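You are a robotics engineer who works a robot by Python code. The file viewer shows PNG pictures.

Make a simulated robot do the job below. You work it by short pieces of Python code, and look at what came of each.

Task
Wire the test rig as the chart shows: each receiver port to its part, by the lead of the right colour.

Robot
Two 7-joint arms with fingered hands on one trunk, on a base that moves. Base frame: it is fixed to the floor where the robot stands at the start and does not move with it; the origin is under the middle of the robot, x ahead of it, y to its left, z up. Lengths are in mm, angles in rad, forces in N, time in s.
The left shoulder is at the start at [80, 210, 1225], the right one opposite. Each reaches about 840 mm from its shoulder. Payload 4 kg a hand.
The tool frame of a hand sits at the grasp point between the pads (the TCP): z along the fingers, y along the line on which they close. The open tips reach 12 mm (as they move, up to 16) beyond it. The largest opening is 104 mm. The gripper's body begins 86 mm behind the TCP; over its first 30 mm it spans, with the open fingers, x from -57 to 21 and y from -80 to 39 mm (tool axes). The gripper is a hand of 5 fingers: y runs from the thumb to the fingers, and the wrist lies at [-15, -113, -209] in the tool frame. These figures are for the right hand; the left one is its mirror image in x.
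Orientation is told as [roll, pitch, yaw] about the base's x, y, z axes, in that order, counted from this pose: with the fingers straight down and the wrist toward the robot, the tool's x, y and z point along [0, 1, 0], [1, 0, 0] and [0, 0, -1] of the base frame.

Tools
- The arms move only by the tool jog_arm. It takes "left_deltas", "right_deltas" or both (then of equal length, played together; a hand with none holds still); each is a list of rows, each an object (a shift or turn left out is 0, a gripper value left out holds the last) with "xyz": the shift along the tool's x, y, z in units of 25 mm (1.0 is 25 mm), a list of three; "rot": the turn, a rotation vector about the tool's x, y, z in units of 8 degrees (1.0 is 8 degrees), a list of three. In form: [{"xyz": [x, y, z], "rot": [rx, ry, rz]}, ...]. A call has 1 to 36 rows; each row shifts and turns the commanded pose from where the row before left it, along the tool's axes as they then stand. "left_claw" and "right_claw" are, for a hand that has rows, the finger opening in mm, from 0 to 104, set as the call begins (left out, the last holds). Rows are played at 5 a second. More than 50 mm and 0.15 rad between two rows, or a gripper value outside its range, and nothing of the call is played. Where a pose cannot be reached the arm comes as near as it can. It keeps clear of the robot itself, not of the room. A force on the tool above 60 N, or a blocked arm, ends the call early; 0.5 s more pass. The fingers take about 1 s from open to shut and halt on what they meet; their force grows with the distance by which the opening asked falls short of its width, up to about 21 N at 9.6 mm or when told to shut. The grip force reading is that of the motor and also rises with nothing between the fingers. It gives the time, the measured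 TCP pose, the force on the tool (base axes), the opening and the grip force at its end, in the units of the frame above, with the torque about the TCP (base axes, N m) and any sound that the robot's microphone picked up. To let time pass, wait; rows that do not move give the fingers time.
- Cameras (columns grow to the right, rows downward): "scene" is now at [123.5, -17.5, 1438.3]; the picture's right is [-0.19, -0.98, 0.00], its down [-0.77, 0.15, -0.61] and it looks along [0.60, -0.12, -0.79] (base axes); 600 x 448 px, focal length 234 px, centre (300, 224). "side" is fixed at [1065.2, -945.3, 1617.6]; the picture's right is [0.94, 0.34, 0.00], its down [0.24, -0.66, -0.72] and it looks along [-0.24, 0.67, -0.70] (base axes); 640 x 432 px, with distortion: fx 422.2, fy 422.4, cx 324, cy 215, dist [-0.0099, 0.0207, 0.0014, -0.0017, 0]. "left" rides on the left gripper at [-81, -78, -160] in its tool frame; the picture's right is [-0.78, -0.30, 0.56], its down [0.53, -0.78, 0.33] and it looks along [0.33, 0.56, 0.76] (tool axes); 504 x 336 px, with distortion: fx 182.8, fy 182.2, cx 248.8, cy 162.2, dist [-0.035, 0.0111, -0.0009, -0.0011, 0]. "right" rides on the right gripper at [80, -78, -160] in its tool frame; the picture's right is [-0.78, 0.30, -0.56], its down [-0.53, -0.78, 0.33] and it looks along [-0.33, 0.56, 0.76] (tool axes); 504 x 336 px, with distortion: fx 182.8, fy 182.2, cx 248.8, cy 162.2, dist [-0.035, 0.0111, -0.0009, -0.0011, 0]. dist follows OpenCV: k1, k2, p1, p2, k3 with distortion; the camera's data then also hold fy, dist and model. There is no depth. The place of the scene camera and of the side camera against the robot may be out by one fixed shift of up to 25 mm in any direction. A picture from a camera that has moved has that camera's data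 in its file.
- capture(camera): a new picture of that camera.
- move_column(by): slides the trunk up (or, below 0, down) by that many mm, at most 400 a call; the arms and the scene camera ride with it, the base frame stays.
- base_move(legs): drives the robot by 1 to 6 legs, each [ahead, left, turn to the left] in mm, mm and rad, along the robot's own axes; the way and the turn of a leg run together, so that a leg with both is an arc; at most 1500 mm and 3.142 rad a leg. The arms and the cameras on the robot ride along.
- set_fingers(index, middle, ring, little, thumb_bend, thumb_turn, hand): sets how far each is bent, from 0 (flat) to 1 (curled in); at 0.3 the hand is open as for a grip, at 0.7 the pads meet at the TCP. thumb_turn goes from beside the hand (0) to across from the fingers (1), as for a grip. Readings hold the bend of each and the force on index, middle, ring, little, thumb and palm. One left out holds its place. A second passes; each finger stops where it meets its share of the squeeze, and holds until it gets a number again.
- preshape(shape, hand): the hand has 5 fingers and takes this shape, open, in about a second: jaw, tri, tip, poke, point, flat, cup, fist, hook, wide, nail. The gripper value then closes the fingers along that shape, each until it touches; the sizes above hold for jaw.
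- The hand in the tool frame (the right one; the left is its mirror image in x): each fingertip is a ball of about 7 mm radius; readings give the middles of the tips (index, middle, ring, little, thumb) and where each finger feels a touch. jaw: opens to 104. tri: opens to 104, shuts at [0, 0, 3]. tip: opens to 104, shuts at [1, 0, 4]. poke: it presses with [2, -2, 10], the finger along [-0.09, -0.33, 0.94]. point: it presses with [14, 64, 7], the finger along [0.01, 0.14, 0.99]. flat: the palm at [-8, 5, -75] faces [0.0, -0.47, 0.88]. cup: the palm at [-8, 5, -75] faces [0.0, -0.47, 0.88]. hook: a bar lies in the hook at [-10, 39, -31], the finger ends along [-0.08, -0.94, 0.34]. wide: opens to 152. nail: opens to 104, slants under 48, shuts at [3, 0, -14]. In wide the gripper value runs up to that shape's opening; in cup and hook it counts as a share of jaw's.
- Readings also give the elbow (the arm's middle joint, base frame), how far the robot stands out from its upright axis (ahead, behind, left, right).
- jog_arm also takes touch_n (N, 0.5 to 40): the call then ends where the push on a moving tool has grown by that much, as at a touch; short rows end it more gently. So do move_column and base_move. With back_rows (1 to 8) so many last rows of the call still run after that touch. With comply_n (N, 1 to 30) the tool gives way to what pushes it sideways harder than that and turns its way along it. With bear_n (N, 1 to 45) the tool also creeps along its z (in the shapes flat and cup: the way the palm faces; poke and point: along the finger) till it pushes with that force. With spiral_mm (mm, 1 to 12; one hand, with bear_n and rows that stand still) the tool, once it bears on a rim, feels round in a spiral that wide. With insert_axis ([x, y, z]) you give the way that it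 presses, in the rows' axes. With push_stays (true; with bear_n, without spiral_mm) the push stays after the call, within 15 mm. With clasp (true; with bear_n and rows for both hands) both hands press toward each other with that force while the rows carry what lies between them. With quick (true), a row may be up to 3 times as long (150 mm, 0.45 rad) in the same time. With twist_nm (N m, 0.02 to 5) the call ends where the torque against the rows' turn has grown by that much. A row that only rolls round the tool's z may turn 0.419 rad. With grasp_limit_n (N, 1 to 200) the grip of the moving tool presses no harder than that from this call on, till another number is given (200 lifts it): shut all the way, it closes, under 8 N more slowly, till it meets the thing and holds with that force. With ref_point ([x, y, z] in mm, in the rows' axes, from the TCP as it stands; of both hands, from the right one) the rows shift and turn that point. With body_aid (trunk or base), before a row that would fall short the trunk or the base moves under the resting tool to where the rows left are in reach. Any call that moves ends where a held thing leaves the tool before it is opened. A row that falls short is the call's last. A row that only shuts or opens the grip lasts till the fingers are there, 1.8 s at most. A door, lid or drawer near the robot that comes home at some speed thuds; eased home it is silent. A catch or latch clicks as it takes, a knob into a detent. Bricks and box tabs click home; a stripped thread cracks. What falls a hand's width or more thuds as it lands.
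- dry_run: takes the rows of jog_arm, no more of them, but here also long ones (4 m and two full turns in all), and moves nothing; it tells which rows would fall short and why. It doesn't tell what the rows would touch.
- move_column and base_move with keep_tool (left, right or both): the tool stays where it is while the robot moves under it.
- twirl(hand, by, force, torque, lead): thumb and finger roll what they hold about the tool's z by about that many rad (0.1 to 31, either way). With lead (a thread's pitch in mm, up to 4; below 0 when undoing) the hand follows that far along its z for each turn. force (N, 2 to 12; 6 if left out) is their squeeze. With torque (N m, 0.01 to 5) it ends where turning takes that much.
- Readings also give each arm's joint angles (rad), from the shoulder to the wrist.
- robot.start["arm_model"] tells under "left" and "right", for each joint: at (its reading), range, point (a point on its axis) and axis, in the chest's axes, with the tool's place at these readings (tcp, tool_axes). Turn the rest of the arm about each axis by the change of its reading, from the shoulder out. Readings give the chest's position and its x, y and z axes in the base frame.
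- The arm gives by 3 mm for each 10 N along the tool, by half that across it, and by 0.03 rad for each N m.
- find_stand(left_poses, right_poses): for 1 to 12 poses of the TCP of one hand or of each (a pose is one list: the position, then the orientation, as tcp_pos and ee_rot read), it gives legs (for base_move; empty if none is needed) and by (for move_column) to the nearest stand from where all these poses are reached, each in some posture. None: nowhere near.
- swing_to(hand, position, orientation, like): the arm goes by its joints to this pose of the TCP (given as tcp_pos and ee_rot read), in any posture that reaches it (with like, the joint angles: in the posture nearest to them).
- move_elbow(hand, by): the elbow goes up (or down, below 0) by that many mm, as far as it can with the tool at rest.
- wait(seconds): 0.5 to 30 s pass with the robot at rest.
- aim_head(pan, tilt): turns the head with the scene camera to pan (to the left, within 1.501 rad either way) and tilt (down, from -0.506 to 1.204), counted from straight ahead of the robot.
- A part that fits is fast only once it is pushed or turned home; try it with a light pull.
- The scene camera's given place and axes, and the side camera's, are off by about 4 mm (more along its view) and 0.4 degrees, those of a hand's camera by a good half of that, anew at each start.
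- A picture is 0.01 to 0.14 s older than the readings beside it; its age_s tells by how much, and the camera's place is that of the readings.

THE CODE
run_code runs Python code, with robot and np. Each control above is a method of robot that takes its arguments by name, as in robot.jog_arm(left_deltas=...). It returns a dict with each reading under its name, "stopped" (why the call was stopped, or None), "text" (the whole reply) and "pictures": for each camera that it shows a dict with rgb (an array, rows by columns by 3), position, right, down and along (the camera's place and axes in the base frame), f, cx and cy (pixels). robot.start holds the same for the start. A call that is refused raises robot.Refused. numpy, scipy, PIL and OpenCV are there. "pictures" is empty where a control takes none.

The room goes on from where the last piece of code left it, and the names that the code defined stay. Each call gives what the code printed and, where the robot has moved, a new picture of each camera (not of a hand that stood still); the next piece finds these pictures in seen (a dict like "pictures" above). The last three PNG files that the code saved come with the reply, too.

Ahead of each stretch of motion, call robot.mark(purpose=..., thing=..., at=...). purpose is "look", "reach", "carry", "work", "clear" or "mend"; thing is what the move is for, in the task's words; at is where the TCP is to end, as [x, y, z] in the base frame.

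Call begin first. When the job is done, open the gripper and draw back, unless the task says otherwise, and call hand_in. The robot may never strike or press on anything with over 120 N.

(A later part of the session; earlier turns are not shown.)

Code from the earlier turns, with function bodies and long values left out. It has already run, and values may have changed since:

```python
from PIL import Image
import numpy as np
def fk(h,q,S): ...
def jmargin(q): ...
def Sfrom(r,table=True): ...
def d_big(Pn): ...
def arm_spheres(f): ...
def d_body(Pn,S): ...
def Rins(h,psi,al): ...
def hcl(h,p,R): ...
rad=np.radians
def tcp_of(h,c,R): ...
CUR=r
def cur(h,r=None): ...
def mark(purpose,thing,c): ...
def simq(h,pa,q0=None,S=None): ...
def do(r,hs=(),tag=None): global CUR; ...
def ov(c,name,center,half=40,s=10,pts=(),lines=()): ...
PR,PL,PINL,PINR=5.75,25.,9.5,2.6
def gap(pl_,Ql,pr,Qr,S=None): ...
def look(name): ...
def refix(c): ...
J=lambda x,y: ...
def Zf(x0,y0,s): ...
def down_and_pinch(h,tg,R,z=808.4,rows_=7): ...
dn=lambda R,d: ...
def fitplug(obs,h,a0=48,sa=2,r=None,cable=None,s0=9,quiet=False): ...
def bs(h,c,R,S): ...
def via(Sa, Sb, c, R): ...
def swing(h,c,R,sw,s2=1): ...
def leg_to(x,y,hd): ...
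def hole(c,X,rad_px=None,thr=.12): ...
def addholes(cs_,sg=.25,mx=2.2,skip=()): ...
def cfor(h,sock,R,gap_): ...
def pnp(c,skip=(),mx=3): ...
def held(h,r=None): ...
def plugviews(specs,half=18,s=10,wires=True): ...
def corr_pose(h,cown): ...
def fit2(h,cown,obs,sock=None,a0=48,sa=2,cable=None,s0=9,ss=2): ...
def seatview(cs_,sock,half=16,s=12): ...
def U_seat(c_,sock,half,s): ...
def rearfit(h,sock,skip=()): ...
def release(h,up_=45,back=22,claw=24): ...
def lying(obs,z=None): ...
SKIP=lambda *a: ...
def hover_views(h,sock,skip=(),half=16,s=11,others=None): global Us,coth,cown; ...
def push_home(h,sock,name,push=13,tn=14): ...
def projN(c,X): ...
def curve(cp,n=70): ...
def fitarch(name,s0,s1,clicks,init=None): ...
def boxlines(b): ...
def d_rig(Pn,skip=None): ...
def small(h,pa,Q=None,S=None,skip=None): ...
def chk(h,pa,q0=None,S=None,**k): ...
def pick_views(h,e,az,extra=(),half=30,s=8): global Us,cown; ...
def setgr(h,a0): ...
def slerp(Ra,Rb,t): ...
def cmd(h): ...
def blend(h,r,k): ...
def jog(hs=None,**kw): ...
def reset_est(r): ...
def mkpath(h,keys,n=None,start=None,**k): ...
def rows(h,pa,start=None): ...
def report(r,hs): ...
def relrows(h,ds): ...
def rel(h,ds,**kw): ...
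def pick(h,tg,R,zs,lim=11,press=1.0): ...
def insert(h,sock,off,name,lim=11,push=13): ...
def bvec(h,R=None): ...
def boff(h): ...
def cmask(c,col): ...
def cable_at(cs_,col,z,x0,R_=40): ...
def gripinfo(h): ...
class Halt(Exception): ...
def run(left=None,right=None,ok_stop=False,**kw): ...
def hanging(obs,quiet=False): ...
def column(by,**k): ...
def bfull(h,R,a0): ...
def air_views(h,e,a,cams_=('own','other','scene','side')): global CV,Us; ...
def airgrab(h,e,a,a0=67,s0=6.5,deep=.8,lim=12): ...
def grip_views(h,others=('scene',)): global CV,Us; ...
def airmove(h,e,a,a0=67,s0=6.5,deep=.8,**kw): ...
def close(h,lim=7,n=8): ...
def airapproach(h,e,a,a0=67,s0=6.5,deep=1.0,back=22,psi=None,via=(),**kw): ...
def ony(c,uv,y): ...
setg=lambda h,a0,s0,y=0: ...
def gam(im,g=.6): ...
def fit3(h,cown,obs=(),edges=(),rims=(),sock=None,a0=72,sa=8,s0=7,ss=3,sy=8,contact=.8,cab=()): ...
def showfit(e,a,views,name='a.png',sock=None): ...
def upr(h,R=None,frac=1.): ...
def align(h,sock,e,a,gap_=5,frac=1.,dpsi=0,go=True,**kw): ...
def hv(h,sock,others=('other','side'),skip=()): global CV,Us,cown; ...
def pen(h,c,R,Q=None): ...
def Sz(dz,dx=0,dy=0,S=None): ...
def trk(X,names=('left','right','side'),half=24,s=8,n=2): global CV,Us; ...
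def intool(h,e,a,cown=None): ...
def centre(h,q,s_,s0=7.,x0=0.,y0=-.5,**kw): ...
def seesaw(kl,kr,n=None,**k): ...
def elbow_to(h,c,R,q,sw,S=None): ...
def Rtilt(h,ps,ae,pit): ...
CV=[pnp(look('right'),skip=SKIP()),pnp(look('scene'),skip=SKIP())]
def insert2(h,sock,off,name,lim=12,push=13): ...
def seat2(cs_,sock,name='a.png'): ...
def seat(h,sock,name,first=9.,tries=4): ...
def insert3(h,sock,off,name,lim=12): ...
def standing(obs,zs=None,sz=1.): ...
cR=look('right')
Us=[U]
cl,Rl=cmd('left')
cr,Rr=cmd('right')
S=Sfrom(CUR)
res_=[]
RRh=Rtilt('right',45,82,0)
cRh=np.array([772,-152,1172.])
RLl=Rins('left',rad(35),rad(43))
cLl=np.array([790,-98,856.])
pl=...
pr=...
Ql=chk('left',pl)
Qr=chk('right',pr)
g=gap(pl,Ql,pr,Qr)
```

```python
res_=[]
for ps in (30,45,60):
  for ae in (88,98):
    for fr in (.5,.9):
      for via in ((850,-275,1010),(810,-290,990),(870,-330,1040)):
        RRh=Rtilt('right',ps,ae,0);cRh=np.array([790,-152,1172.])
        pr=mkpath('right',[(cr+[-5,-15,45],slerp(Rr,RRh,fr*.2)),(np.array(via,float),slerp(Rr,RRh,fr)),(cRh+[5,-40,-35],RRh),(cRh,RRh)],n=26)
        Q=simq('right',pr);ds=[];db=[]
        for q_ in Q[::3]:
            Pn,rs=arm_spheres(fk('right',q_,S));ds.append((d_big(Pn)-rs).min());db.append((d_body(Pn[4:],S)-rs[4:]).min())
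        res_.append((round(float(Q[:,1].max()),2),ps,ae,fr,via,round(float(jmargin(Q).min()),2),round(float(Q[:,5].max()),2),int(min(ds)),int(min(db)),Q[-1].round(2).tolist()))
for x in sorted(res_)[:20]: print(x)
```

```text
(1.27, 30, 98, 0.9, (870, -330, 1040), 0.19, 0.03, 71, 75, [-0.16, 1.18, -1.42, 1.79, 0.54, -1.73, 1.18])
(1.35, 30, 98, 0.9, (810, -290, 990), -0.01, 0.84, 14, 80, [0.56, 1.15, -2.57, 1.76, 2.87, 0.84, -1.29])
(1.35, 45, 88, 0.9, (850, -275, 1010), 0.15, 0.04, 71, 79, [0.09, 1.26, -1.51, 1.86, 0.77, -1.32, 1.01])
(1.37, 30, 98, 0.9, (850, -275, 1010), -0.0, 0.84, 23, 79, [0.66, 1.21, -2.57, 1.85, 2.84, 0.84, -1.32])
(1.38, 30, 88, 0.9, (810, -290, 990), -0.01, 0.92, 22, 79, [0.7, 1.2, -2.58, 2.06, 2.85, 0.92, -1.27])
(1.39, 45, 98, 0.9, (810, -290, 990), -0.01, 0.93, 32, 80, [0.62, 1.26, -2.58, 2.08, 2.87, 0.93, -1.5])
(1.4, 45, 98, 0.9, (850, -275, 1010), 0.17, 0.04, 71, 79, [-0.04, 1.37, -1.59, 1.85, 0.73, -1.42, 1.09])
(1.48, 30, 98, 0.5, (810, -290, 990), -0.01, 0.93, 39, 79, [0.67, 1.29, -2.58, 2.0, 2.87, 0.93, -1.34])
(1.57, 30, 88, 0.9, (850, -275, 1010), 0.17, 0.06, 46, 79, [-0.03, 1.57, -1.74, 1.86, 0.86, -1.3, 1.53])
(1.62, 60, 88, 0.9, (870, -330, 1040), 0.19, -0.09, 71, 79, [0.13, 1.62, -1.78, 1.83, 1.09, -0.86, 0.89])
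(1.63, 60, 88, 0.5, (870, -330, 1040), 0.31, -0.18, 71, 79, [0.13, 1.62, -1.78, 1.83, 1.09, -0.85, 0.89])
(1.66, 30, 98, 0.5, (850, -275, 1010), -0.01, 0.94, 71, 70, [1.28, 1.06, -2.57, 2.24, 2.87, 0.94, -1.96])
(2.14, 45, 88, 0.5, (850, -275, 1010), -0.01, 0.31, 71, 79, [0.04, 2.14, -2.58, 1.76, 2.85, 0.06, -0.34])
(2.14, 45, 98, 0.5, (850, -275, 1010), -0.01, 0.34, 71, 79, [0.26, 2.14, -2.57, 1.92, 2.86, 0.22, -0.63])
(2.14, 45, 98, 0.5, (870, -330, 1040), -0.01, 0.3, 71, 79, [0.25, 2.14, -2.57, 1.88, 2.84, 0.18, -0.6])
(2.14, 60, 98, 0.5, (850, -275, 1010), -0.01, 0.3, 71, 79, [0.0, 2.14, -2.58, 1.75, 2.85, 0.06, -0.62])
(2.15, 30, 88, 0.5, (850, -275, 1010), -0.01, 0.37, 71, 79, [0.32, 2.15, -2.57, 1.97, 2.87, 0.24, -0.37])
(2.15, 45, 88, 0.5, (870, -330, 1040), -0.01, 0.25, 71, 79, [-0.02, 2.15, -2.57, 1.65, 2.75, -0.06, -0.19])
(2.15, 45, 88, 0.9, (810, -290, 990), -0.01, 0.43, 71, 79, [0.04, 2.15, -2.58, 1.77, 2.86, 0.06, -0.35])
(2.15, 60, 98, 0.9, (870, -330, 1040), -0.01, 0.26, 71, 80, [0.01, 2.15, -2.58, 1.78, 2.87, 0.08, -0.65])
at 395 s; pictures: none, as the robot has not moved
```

```python
def evalpath(h,pa,q0=None,S=None,st=3):
    S=S or Sfrom(CUR);Q=simq(h,pa,q0,S);ds=[];db=[];hc=[]
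    for i in list(range(0,len(pa),st))+[len(pa)-1]:
        f=fk(h,Q[i],S);Pn,rs=arm_spheres(f);ds.append((d_big(Pn)-rs).min());db.append((d_body(Pn[4:],S)-rs[4:]).min());hc.append(hcl(h,tcp_of(h,*pa[i]),pa[i][1]))
    err=np.linalg.norm(f['p']-tcp_of(h,*pa[-1]))
    return dict(j2=round(float(Q[:,1].max()),2),jm=round(float(jmargin(Q).min()),2),q6=round(float(abs(Q[:,5]).min()),2),arm=int(min(ds)),body=int(min(db)),hcl=int(min(hc)),err=round(float(err),1),dq=round(float(abs(np.diff(Q,axis=0)).max()),2)),Q
import itertools,time as _t
t0=_t.time();res_=[]
for (ps,ae),(pm,am,tm),via in itertools.product(((45,88),(60,88),(60,98),(75,95)),((62,76,-15),(80,80,0),(80,80,-15),(95,85,0),(70,90,-20),(50,85,-25)),((870,-330,1040),(900,-320,1000))):
    RRh=Rtilt('right',ps,ae,0);cRh=np.array([790,-152,1172.])
    pr=mkpath('right',[(cr+[-5,-15,45],Rr),(np.array(via,float),Rtilt('right',pm,am,tm)),(cRh,RRh)],n=26)
    d,Q=evalpath('right',pr);res_.append((d['j2'],(ps,ae),(pm,am,tm),via,d))
for x in sorted([x for x in res_ if x[4]['q6']>.2],key=lambda x:x[0])[:14]: print(x)
print(_t.time()-t0)
```

```text
(1.63, (45, 88), (95, 85, 0), (900, -320, 1000), {'j2': 1.63, 'jm': 0.35, 'q6': 0.54, 'arm': 54, 'body': 79, 'hcl': 53, 'err': 0.0, 'dq': 0.35})
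(1.63, (60, 98), (95, 85, 0), (900, -320, 1000), {'j2': 1.63, 'jm': 0.35, 'q6': 0.54, 'arm': 53, 'body': 79, 'hcl': 53, 'err': 0.0, 'dq': 0.29})
(1.65, (60, 98), (95, 85, 0), (870, -330, 1040), {'j2': 1.65, 'jm': 0.35, 'q6': 0.53, 'arm': 71, 'body': 79, 'hcl': 53, 'err': 0.0, 'dq': 0.29})
(1.66, (45, 88), (95, 85, 0), (870, -330, 1040), {'j2': 1.66, 'jm': 0.35, 'q6': 0.53, 'arm': 71, 'body': 79, 'hcl': 53, 'err': 0.0, 'dq': 0.36})
(1.68, (45, 88), (80, 80, 0), (900, -320, 1000), {'j2': 1.68, 'jm': 0.35, 'q6': 0.5, 'arm': 66, 'body': 79, 'hcl': 53, 'err': 0.0, 'dq': 0.31})
(1.68, (75, 95), (95, 85, 0), (900, -320, 1000), {'j2': 1.68, 'jm': 0.35, 'q6': 0.54, 'arm': 53, 'body': 79, 'hcl': 53, 'err': 0.0, 'dq': 0.25})
(1.69, (60, 88), (95, 85, 0), (870, -330, 1040), {'j2': 1.69, 'jm': 0.35, 'q6': 0.53, 'arm': 71, 'body': 79, 'hcl': 53, 'err': 0.0, 'dq': 0.3})
(1.69, (60, 88), (95, 85, 0), (900, -320, 1000), {'j2': 1.69, 'jm': 0.35, 'q6': 0.54, 'arm': 54, 'body': 79, 'hcl': 53, 'err': 0.0, 'dq': 0.31})
(1.69, (75, 95), (95, 85, 0), (870, -330, 1040), {'j2': 1.69, 'jm': 0.35, 'q6': 0.53, 'arm': 71, 'body': 79, 'hcl': 53, 'err': 0.0, 'dq': 0.24})
(1.7, (45, 88), (80, 80, 0), (870, -330, 1040), {'j2': 1.7, 'jm': 0.35, 'q6': 0.49, 'arm': 71, 'body': 79, 'hcl': 53, 'err': 0.0, 'dq': 0.32})
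(1.71, (60, 98), (80, 80, 0), (900, -320, 1000), {'j2': 1.71, 'jm': 0.35, 'q6': 0.54, 'arm': 67, 'body': 79, 'hcl': 53, 'err': 0.0, 'dq': 0.25})
(1.72, (60, 98), (80, 80, 0), (870, -330, 1040), {'j2': 1.72, 'jm': 0.35, 'q6': 0.53, 'arm': 71, 'body': 79, 'hcl': 53, 'err': 0.0, 'dq': 0.26})
(1.74, (60, 88), (80, 80, 0), (900, -320, 1000), {'j2': 1.74, 'jm': 0.35, 'q6': 0.52, 'arm': 66, 'body': 79, 'hcl': 53, 'err': 0.0, 'dq': 0.25})
(1.74, (75, 95), (80, 80, 0), (900, -320, 1000), {'j2': 1.74, 'jm': 0.35, 'q6': 0.54, 'arm': 66, 'body': 79, 'hcl': 53, 'err': 0.0, 'dq': 0.19})
15.497803926467896
at 395 s; pictures: none, as the robot has not moved
```

```python
RRh=Rtilt('right',52,90,0);cRh=np.array([792,-155,1172.])
pr=mkpath('right',[(cr+[-5,-15,45],Rr),(np.array([880,-320,1020.]),Rtilt('right',88,82,0)),(cRh,RRh)],n=len(pl)-1)
Qr=chk('right',pr);g=gap(pl,Ql,pr,Qr);print('gap',g,[int(np.linalg.norm(a_[0]-b_[0])) for a_,b_ in zip(pl,pr)][::3],Qr[:,1].max().round(2))
assert g>40 and Qr[:,1].max()<1.75
mark('carry','yellow lead',cLl)
r=run(left=pl,right=pr,grasp_limit_n=11,left_claw=0,right_claw=0);gripinfo('left');gripinfo('right');print(r['right_joint angles'])
```

```text
right n 27 armcl 71 handcl 53 jm 0.35 err 0.0 sw [80, 87, 92, 97, 113, 111] qend [ 0.08  1.67 -1.82  1.86  0.99 -0.94  1.14]
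  rig 48@0 table 41 {}
gap 123 [380, 316, 270, 264, 287, 299, 283, 263, 285] 1.67
left c [789.7 -98.3 856.2] sw 78 jm 0.36 armcl 131 F [-0.  -0.8  0.3] w 6.5 ff [4.1, 4.1]
right c [ 792.1 -155.4 1171. ] sw 118 jm 0.39 armcl 191 F [-0.2 -0.   0.9] w 0.1 ff [9.0, 11.2]
  err {'left': [-0.3, -0.3, 0.2], 'right': [0.1, -0.4, -1.0]}
  tips [[-0.6, 9.1, 3.8], [8.6, -3.3, -56.6], [-0.2, -12.9, 3.1]] touch [[-2.1, 3.8, 4.7], None, None, None, [-0.9, -6.0, 5.1]] [4.1, 0.0, 0.0, 0.0, 4.1, 0.0]
  tips [[10.5, 11.1, 4.7], [-9.4, 0.6, 2.4], [-2.0, -6.6, 2.1]] touch [[6.8, 6.7, 3.8], None, None, None, [-1.9, -1.9, 2.9]] [9.0, 0.1, 0.0, 0.0, 11.2, 0.0]
[0.051, 1.778, -1.897, 1.871, 1.028, -0.855, 1.211]
at 402 s; pictures: scene, right, left, side
```

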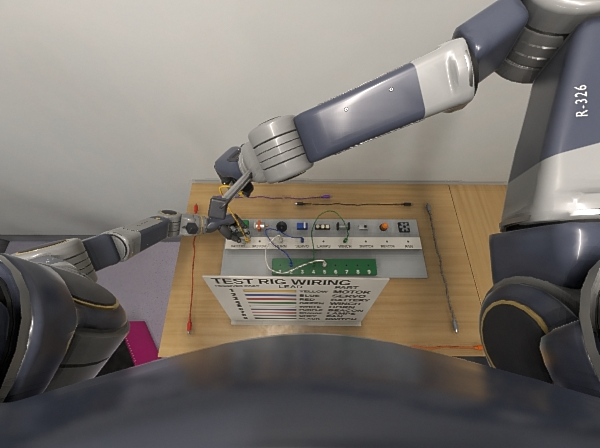

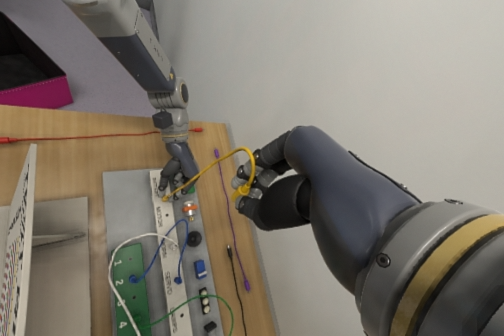

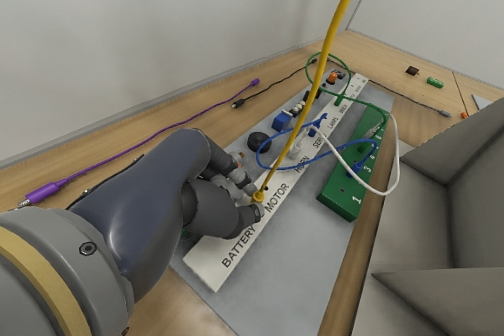

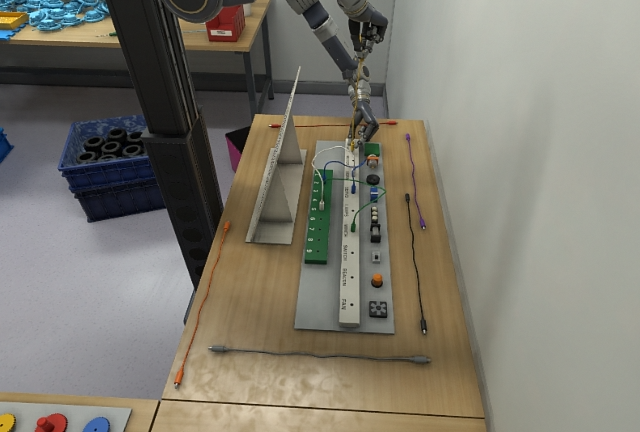

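```python
cl,Rl=cmd('left');b=bfull('left',Rl,43);RG=Rins('left',rad(55),rad(76));cB=cl-b*22-bfull('left',RG,76)*14+[0,0,22]
pl=[(cl,Rl)]*3+mkpath('left',[(cl-b*14+[0,0,4],Rl),(cB,RG)],v=12,w=.11);Q=chk('left',pl)
mark('reach','yellow lead',cl)
r=run(left=pl,left_claw=26)
r=do(robot.preshape(shape='tri',hand='left'),[])
trk([790,-100,850],names=('left','right','side'),half=24,s=8,n=2)
```

```text
left n 14 armcl 131 handcl 92 jm 0.22 err 0.0 sw [78, 78, 80, 86, 93] qend [ 1.06  1.09 -2.35  1.21 -0.7   0.5   1.73]
  rig 24@0 table 45 {}
left c [814.3 -73.1 877.7] sw 93 jm 0.21 armcl 156 F [ 0.8 -0.   0.3] w 27.0 ff [0.0, 0.0]
  err {'left': [0.3, -1.0, -0.3]}
at 408 s; pictures: scene, left, side, a.png
```

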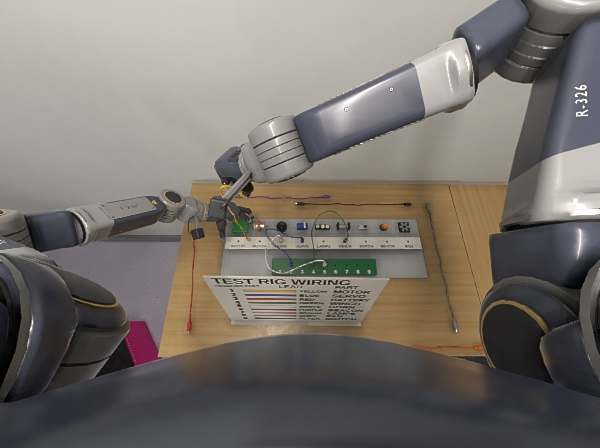

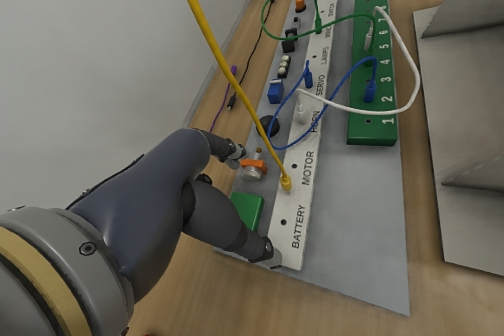

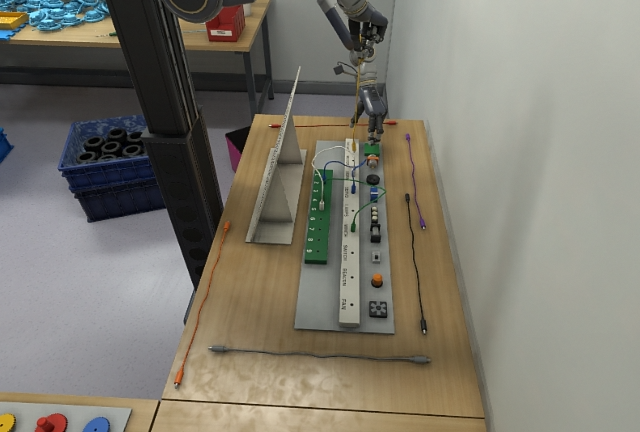

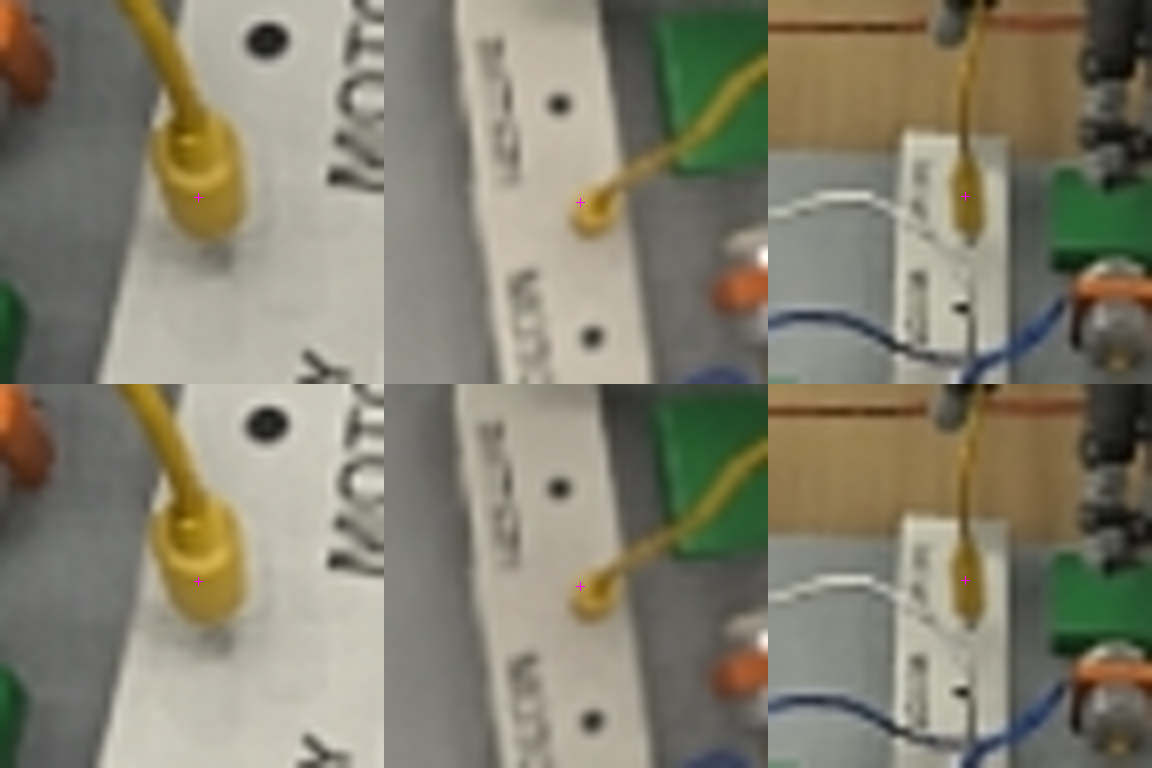

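```python
CV=[pnp(c_,skip=SKIP()) for c_ in CV]
e,a=standing([(CV[0],Us[0](196,150),Us[0](207,203),.3),(CV[1],Us[1](209,212),None,.5),(CV[2],Us[2](198,178),Us[2](200,225),.5)],823.)
r=airapproach('left',e,a,a0=77,psi=58,deep=0,back=14,left_claw=28)
air_views('left',e,a,('own','scene','side'));print(np.array(CUR['left_fingertips'])[[0,1,4]])
```

```text
left holes 6 shift [ 1.   0.2 -1.2] [-1.5  0.8 -0.6] rms 0.16
right holes 5 shift [-1.8  0.9  0.6] [ 1.3  1.  -2.8] rms 0.05
side holes 9 shift [-0.4  0.3 -0.9] [-0.4 -0.3  0.8] rms 0.09
rear [ 790.1 -103.4  859.2] a [ 0.12 -0.02 -0.99] res [ 0.3  0.   0.2  0.4  1.  -0.7  0.2  0.8  0.8  2.3  0.2 -0.   2. ]
left n 7 armcl 108 handcl 42 jm 0.19 err 0.0 sw [92, 84, 84] qend [ 1.17  0.95 -2.37  1.25 -0.78  0.38  1.54]
  rig 33@3 table 60 {}
  gap 127
left c [ 789.9 -104.2  852. ] sw 85 jm 0.18 armcl 106 F [ 0.2 -1.   0.4] w 28.9 ff [0.0, 0.0]
  err {'left': [-0.7, -1.1, -0.7]}
[[ -9.   18.5   2.7]
 [  8.7  20.    3. ]
 [  0.  -17.5   2.1]]
at 411 s; pictures: scene, left, side, a.png
```

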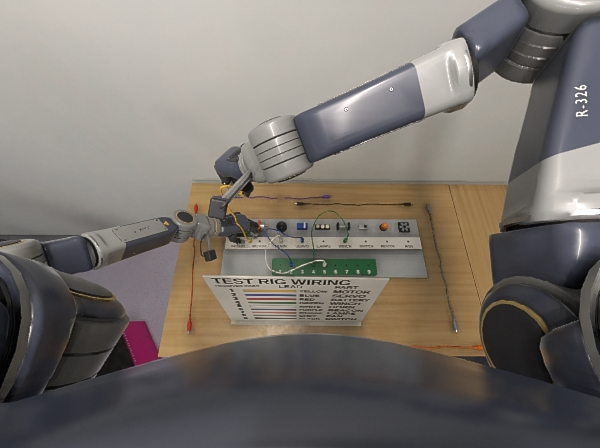

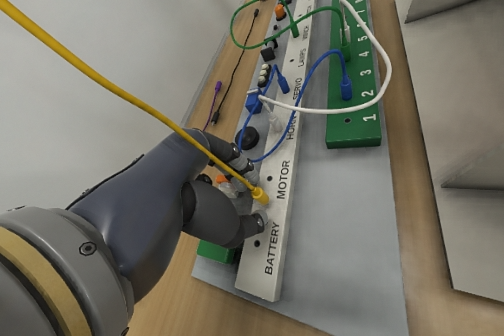

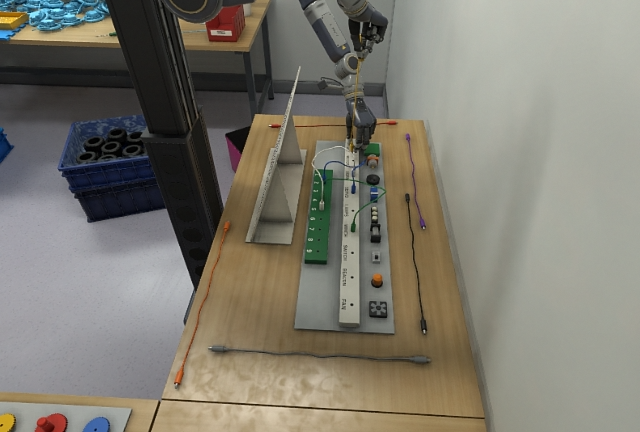

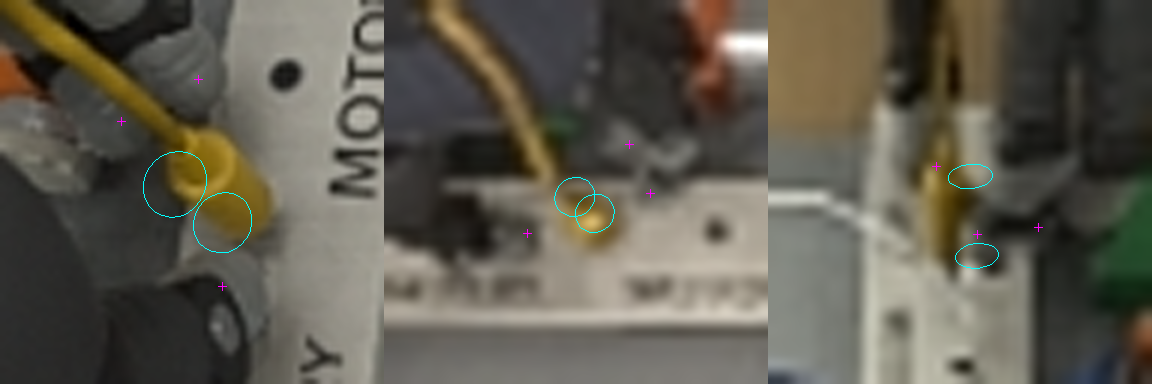

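```python
c0=CV[0];e2,a2=standing([(pnp(CV[0],skip=SKIP()),Us[0](203,162),Us[0](243,207),.3),(CV[1],Us[1](208,220),None,.6),(CV[2],Us[2](170,180),Us[2](172,252),.6)],823.,2.)
air_views('left',e2,a2,('own','scene','side'))
```

```text
left holes 4 shift [ 0.2  0.7 -0.9] [-1.9  0.3  2.1] rms 0.06
rear [ 784.5 -106.5  860.5] a [ 0.15  0.01 -0.99] res [ 0.4 -0.2  0.5  0.1 -1.3 -0.8  1.5 -0.3  2.6  0.5  0.3  0.   1.7]
at 415 s; pictures: a.png
```

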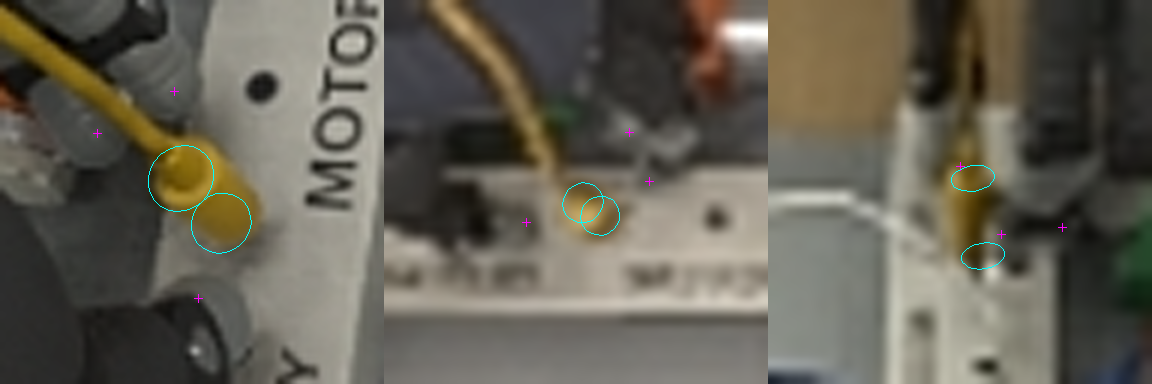

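```python
cL=pnp(CV[0],skip=SKIP());e2,a2=standing([(cL,Us[0](186,173),Us[0](227,218),.3),(CV[1],Us[1](204,211),None,.6),(CV[2],Us[2](198,182),Us[2](202,252),.8)],823.,2.)
q,s_=intool('left',e2,a2,cL)
r=centre('left',q,s_,hs=(),x0=-.5)
r=close('left',7)
cL=look('left');cR=look('right');o=[ov(cL,None,cur('left')[0],20,12),ov(cR,None,cur('right')[0],20,12)];Us=[x[1] for x in o];Image.fromarray(np.hstack([x[0] for x in o])).save('c.png')
```

```text
left holes 4 shift [ 0.2  0.8 -0.8] [-1.8  0.1  2.2] rms 0.06
rear [ 783.9 -107.   859.5] a [ 0.14  0.01 -0.99] res [ 0.2 -0.   0.2  0.1 -0.4 -0.8  0.4  0.   0.9  0.8  0.3  0.   1.2]
  axis at fingertip level: xy [-6.6  0.1] s 7.3 alpha 75 ay -1
left c [ 784.3 -107.5  853.2] sw 85 jm 0.16 armcl 102 F [ 0.2  0.1 -0.8] w 2.1 ff [2.6, 2.7]
  tips [[-9.6, 6.9, 4.9], [8.5, 4.4, 2.3], [-1.1, -12.5, 2.9]] touch [[-10.2, 1.4, 5.0], None, None, None, [-5.3, -7.8, 4.5]] [2.6, 0.0, 0.0, 0.1, 2.7, 0.0]
at 420 s; pictures: scene, left, side, c.png
```

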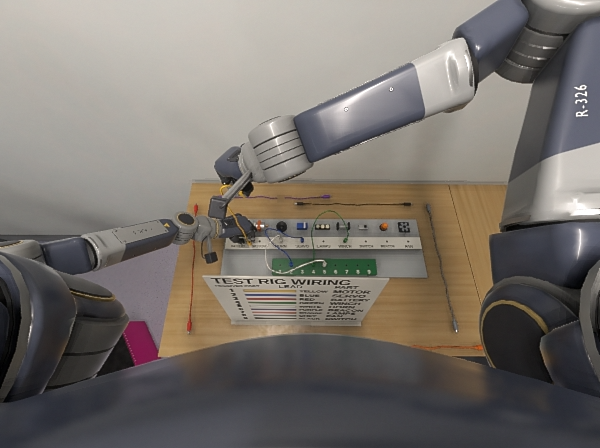

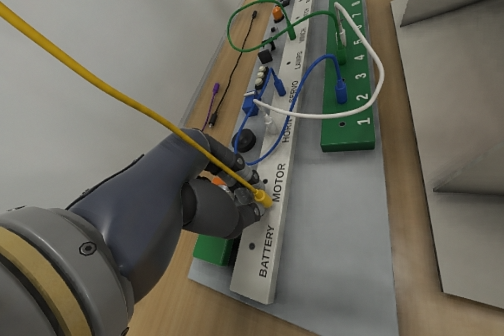

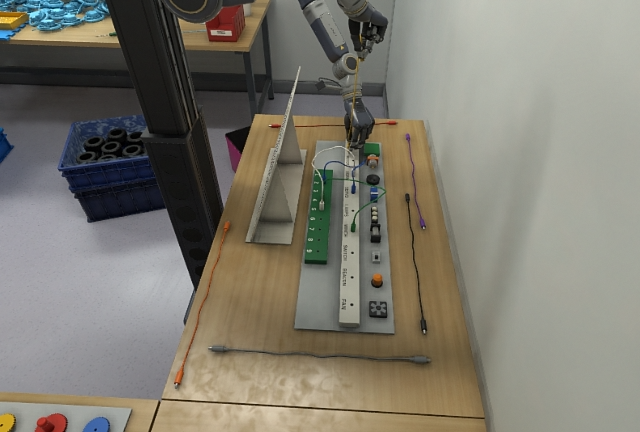

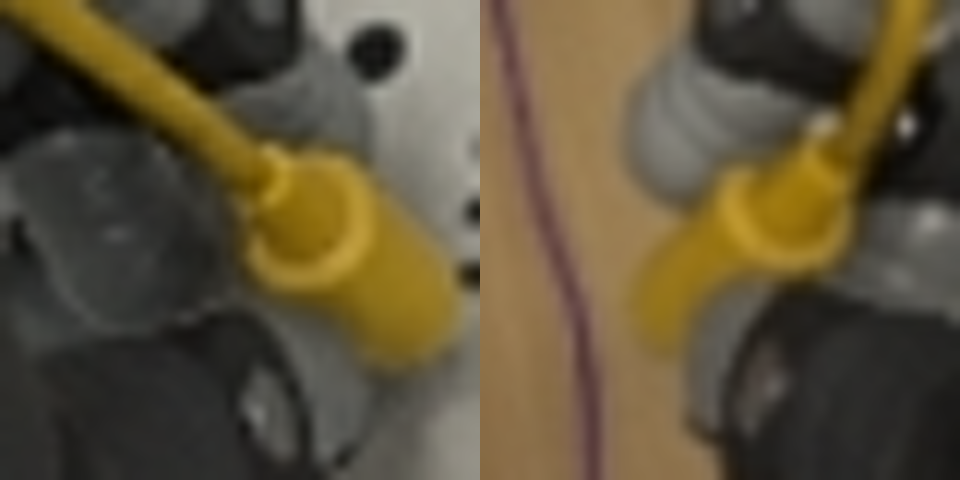

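```python
e,a=fit3('left',pnp(cL,skip=SKIP()),obs=[(cL,Us[0](313,221),0,.4)],edges=[(cL,Us[0](415,228),.3)],rims=[(cL,Us[0](460,305),PL,.4),(cL,Us[0](405,370),PL,.4)],cab=[(cL,Us[0](250,172),.5)],a0=75,sa=6,s0=7,ss=2,sy=5);print(e.round(1),(e+a*(PL+PINL)).round(1))
cl,Rl=cmd('left');cr,Rr=cmd('right');tip=e+a*(PL+PINL);dz=max(tip[2]-823.,0)
mark('mend','yellow lead',e+a*7)
r=run(left=[(cl-[0,0,dz*k/3],Rl) for k in (1,2,3)],right=[(cr-[0,0,(dz+2)*k/3],Rr) for k in (1,2,3)])
RG=Rins('left',rad(58),rad(68));tg=e+a*7-[0,0,dz]-RG[:,1]*.5-bvec('left')*2.5
pl=[cmd('left')]*2+mkpath('left',[(tg,RG)],v=5,w=.07);r=run(left=pl,left_claw=28)
e=e-[0,0,dz];air_views('left',e,a,('own','scene','side'))
```

```text
left holes 3 shift [ 0.1  0.2 -0.7] [-2.  -1.3 -0.3] rms 0.12
left alpha 77.3 ay -1.3 s 6.8 rear(tool) [-9.  -3.1 -1.6] a [ 0.1  -0.01 -0.99] tip-hole  sd [0.8 0.6 1.4] 
  res [-0.3  0.4  0.4 -0.6 -0.5  0.6 -0.  -0.3 -0.1  0.4 -0.3]
[ 775.8 -108.7  858.5] [ 779.3 -109.2  824.2]
left c [ 785.  -107.5  851.9] sw 85 jm 0.17 armcl 101 F [ 0.   0.4 -1.4] w 2.0 ff [3.1, 3.2]
right c [ 792.4 -156.9 1169.8] sw 119 jm 0.39 armcl 191 F [-0.3 -0.2  0. ] w 0.1 ff [9.6, 10.0]
  err {'left': [0.5, 0.1, -0.5], 'right': [0.4, -1.7, 1.7]}
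left c [ 779.  -108.2  849.3] sw 91 jm 0.21 armcl 131 F [-0.2 -0.8  0.6] w 28.1 ff [0.0, 0.1]
  err {'left': [0.7, -1.2, -1.0]}
at 424 s; pictures: scene, right, left, side, a.png
```

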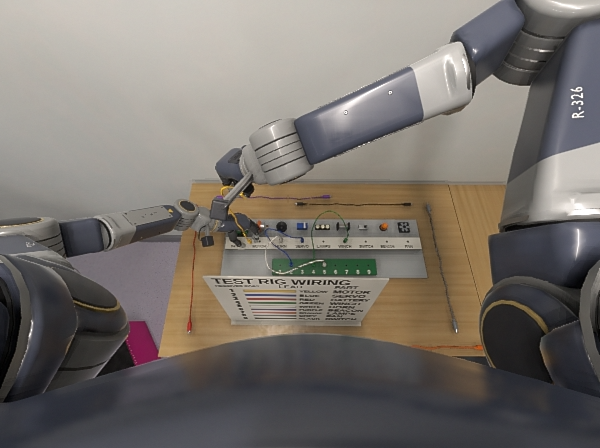

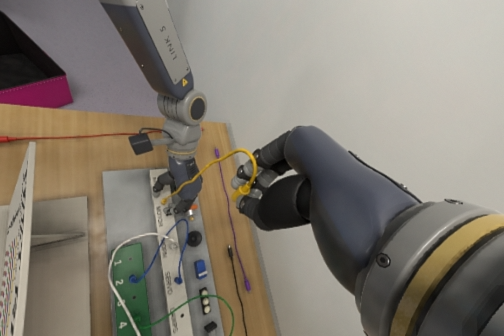

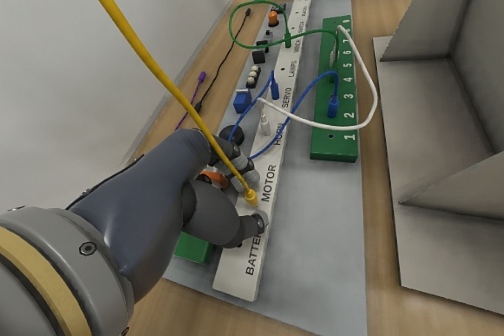

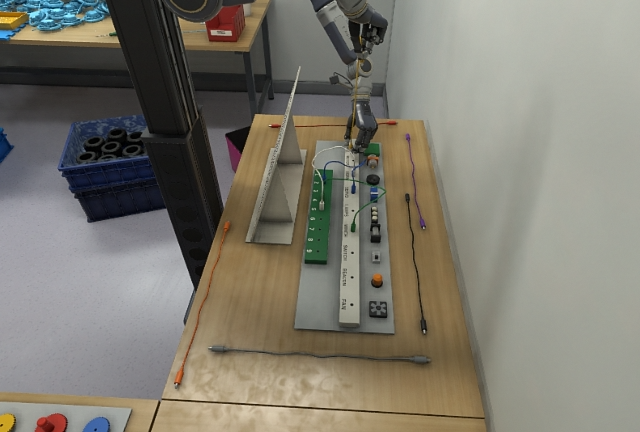

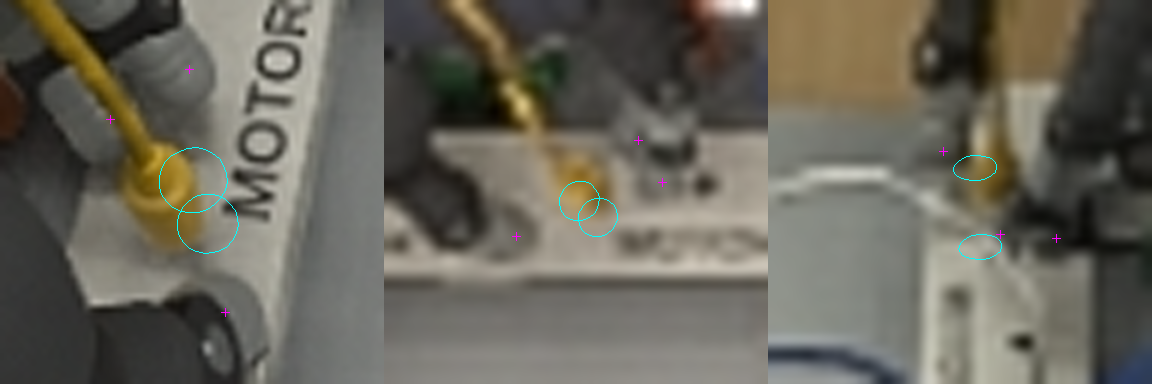

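```python
cL=pnp(CV[0],skip=SKIP());e2,a2=standing([(cL,Us[0](157,178),Us[0](170,215),.3),(CV[1],Us[1](195,178),None,.6),(CV[2],Us[2](222,152),None,.8)],823.,5.)
q,s_=intool('left',e2,a2,cL);print(e2+a2*34.5)
air_views('left',e2,a2,('own','scene','side'))
```

```text
left holes 6 shift [ 0.6  0.2 -1. ] [-0.7 -1.1  0. ] rms 0.64
rear [ 781.3 -107.   859.4] a [ 0.15 -0.06 -0.99] res [ 0.  -0.1  0.   0.  -0.9  0.2  0.6  0.6  0.3 -0.1  0.5]
  axis at fingertip level: xy [3.3 1.6] s 12.6 alpha 62 ay 7
[ 786.55 -108.97  825.32]
at 424 s; pictures: a.png
```

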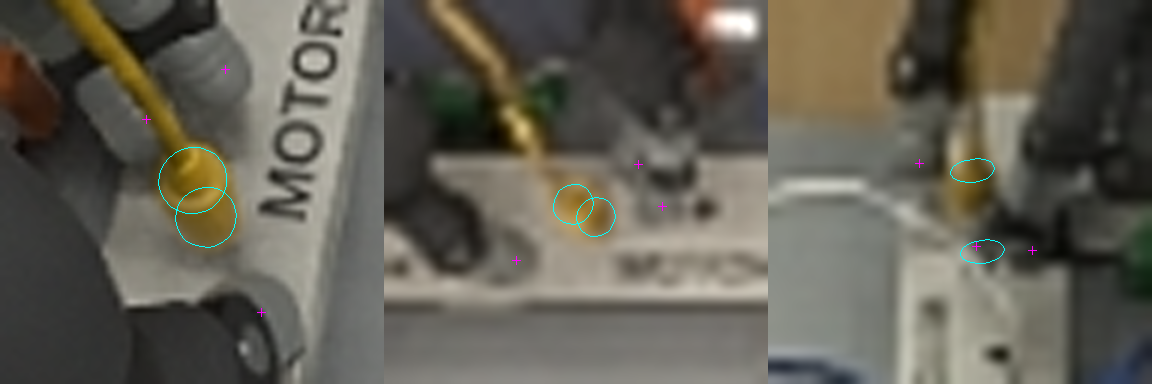

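```python
r=airmove('left',e2,a2,a0=68,s0=7,deep=.3)
air_views('left',e2,a2,('own','scene','side'))
```

```text
move [3.3 0.3 2.3] hcl 56
left c [ 781.3 -108.6  852.6] sw 81 jm 0.24 armcl 121 F [-0.  -0.1  0.1] w 28.1 ff [0.1, 0.1]
  err {'left': [-0.6, -1.5, 0.2]}
at 425 s; pictures: scene, left, side, a.png
```

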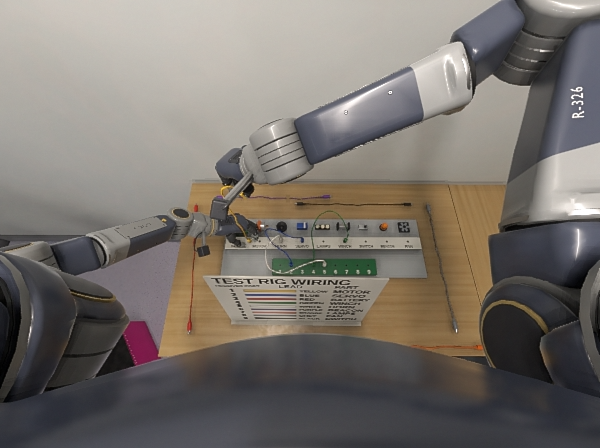

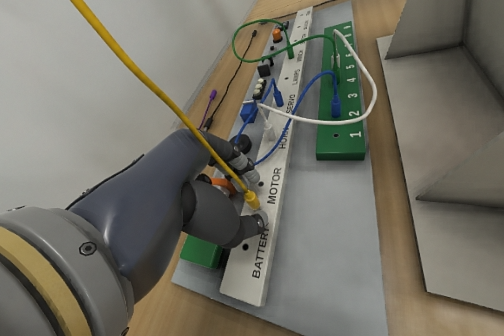

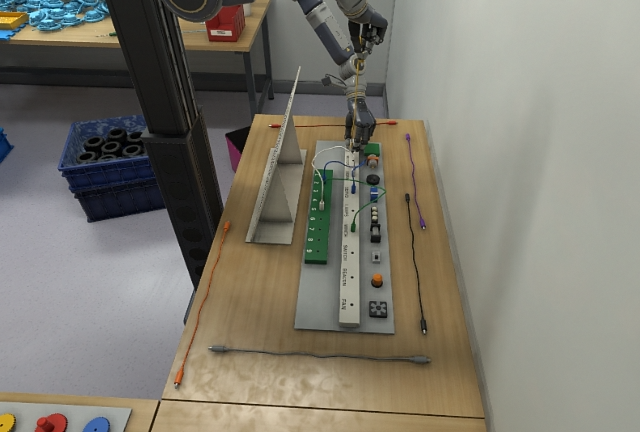

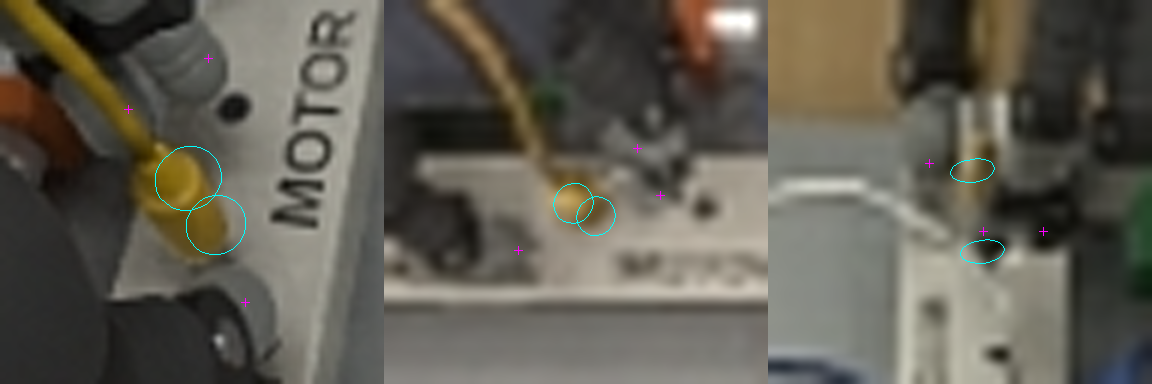

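```python
cL=pnp(CV[0],skip=SKIP());e3,a3=standing([(cL,Us[0](168,181),Us[0](198,228),.3),(CV[1],Us[1](187,197),None,.6)],823.,2.5)
q,s_=intool('left',e3,a3,cL)
air_views('left',e3,a3,('own','scene','side'))
```

```text
left holes 5 shift [-0.2  0.2 -1.1] [-0.7 -0.9  0.5] rms 0.03
rear [ 784.7 -106.1  857.7] a [ 0.14 -0.05 -0.99] res [ 0.1  0.   0.   0.   0.2 -0.5  0.3 -0.1  0.2]
  axis at fingertip level: xy [4.9 0.6] s 7.7 alpha 68 ay -0
at 425 s; pictures: a.png
```

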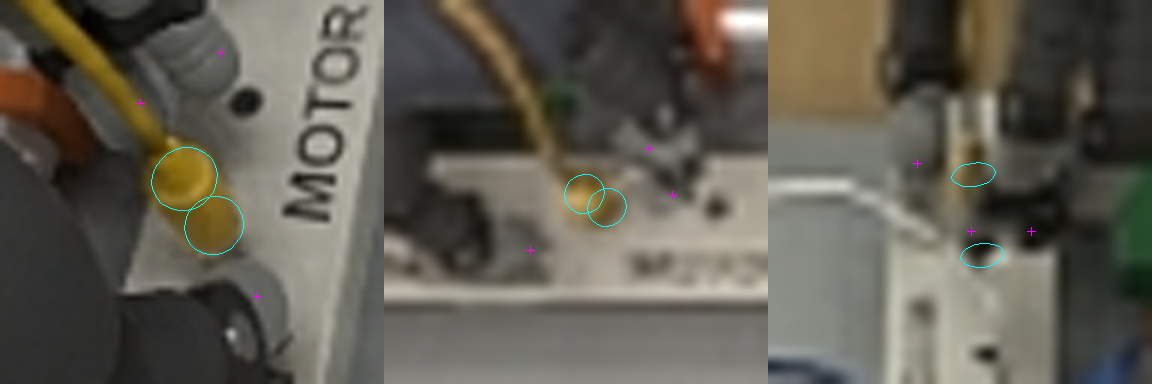

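```python
r=centre('left',q,s_,hs=(),x0=-1.5,s0=7.3)
r=close('left',7)
cL=look('left');cR=look('right');o=[ov(cL,None,cur('left')[0],20,12),ov(cR,None,cur('right')[0],20,12)];Us=[x[1] for x in o];Image.fromarray(np.hstack([x[0] for x in o])).save('c.png')
```

```text
left c [ 784.7 -106.   853.2] sw 81 jm 0.25 armcl 123 F [-0.8  0.  -0.2] w 2.9 ff [1.9, 5.0]
  tips [[-7.8, 7.4, 3.5], [9.4, 7.2, 3.9], [-0.5, -11.1, 2.5]] touch [[-4.2, 3.6, 2.8], [5.0, 5.1, 5.0], None, None, [0.1, -6.8, 4.1]] [1.9, 3.4, 0.1, 0.0, 5.0, 0.1]
at 429 s; pictures: scene, left, side, c.png
```

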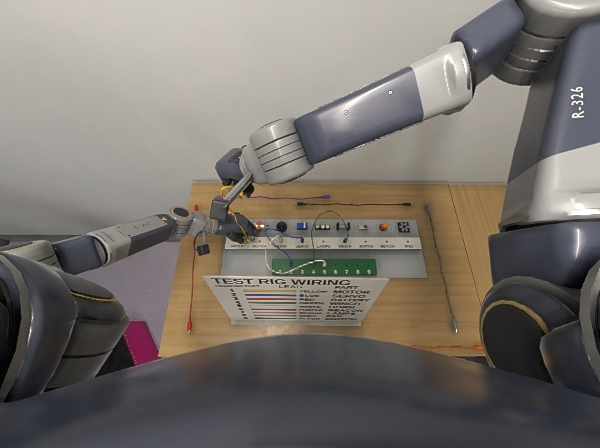

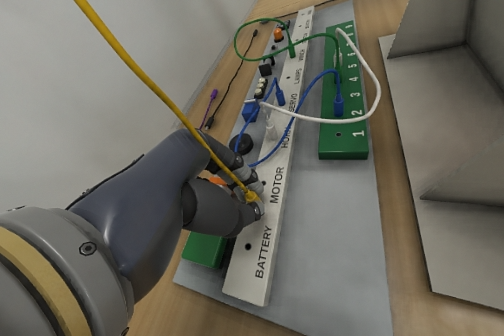

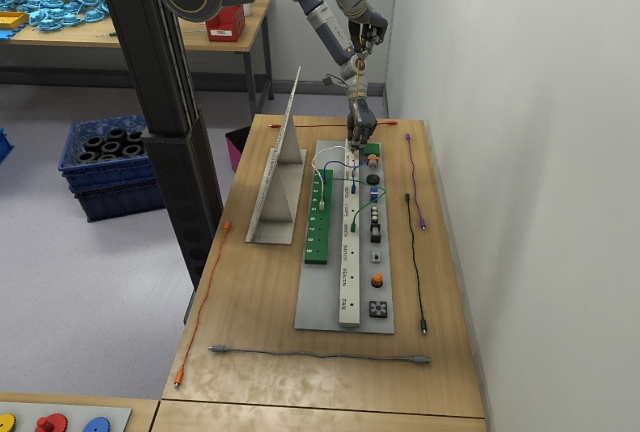

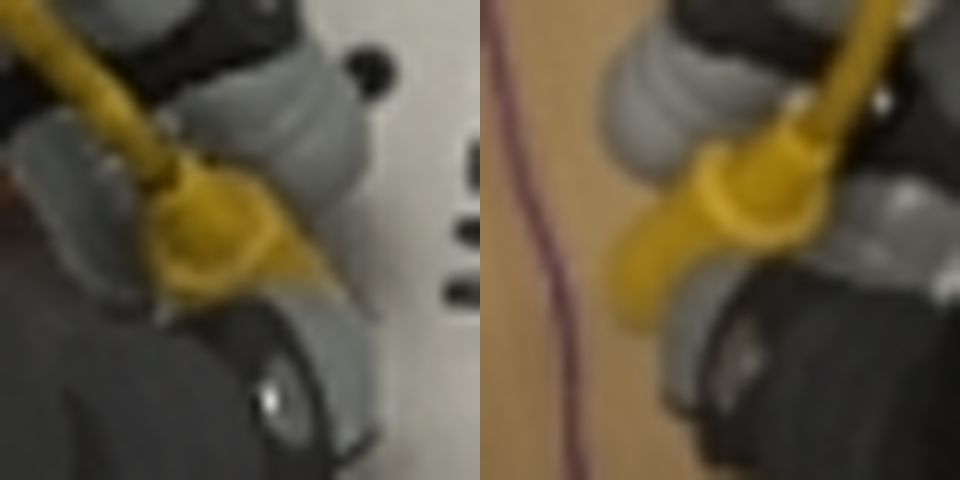

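```python
eL,aL=fit3('left',cL,obs=[(cL,Us[0](212,229),0,.4)],edges=[(cL,Us[0](290,215),.3),(cL,Us[0](330,272),.3)],cab=[(cL,Us[0](165,170),.5)],a0=70,sa=5,s0=7.3,ss=1.5,sy=4)
eR,aR=fit3('right',cR,obs=[(cR,Us[1](284,186),0,.4)],edges=[(cR,Us[1](205,175),.4),(cR,Us[1](155,225),.3)],rims=[(cR,Us[1](128,285),PL,.4),(cR,Us[1](160,332),PL,.4)],cab=[(cR,Us[1](335,135),.5)],a0=78,sa=5,s0=6.5,ss=1.5,sy=5)
sd=look('side');sc=look('scene')
Image.fromarray(np.hstack([ov(c_,None,[740,-260,900],hf,s_)[0] for c_,hf,s_ in ((cL,100,4),(cR,100,4))])).save('a.png')
im,U1=ov(sd,None,[740,-260,900],50,8);im2,U2=ov(sc,None,[740,-260,900],50,8);Image.fromarray(np.hstack([im,im2])).save('b.png')
U0=[ov(c_,None,[740,-260,900],100,4)[1] for c_ in (cL,cR)]
```

```text
left alpha 71.1 ay 0.3 s 7.7 rear(tool) [-2.  -0.2 -4.1] a [ 0.11 -0.09 -0.99] tip-hole  sd [1.2 1.2 1.3] 
  res [ 0.3 -0.1  0.3 -0.  -0.   0.5  1.3  1.7  0.3  0.2  0.1]
right alpha 77.4 ay -2.8 s 5.9 rear(tool) [ 2.6  3.5 -1.9] a [ 0.15 -0.17 -0.97] tip-hole  sd [0.8 0.5 1.1] 
  res [ 0.1 -0.  -0.4  0.2 -0.1  0.1  0.   1.7  1.5  0.1 -0.4 -0.1 -0.6]
at 429 s; pictures: a.png, b.png
```

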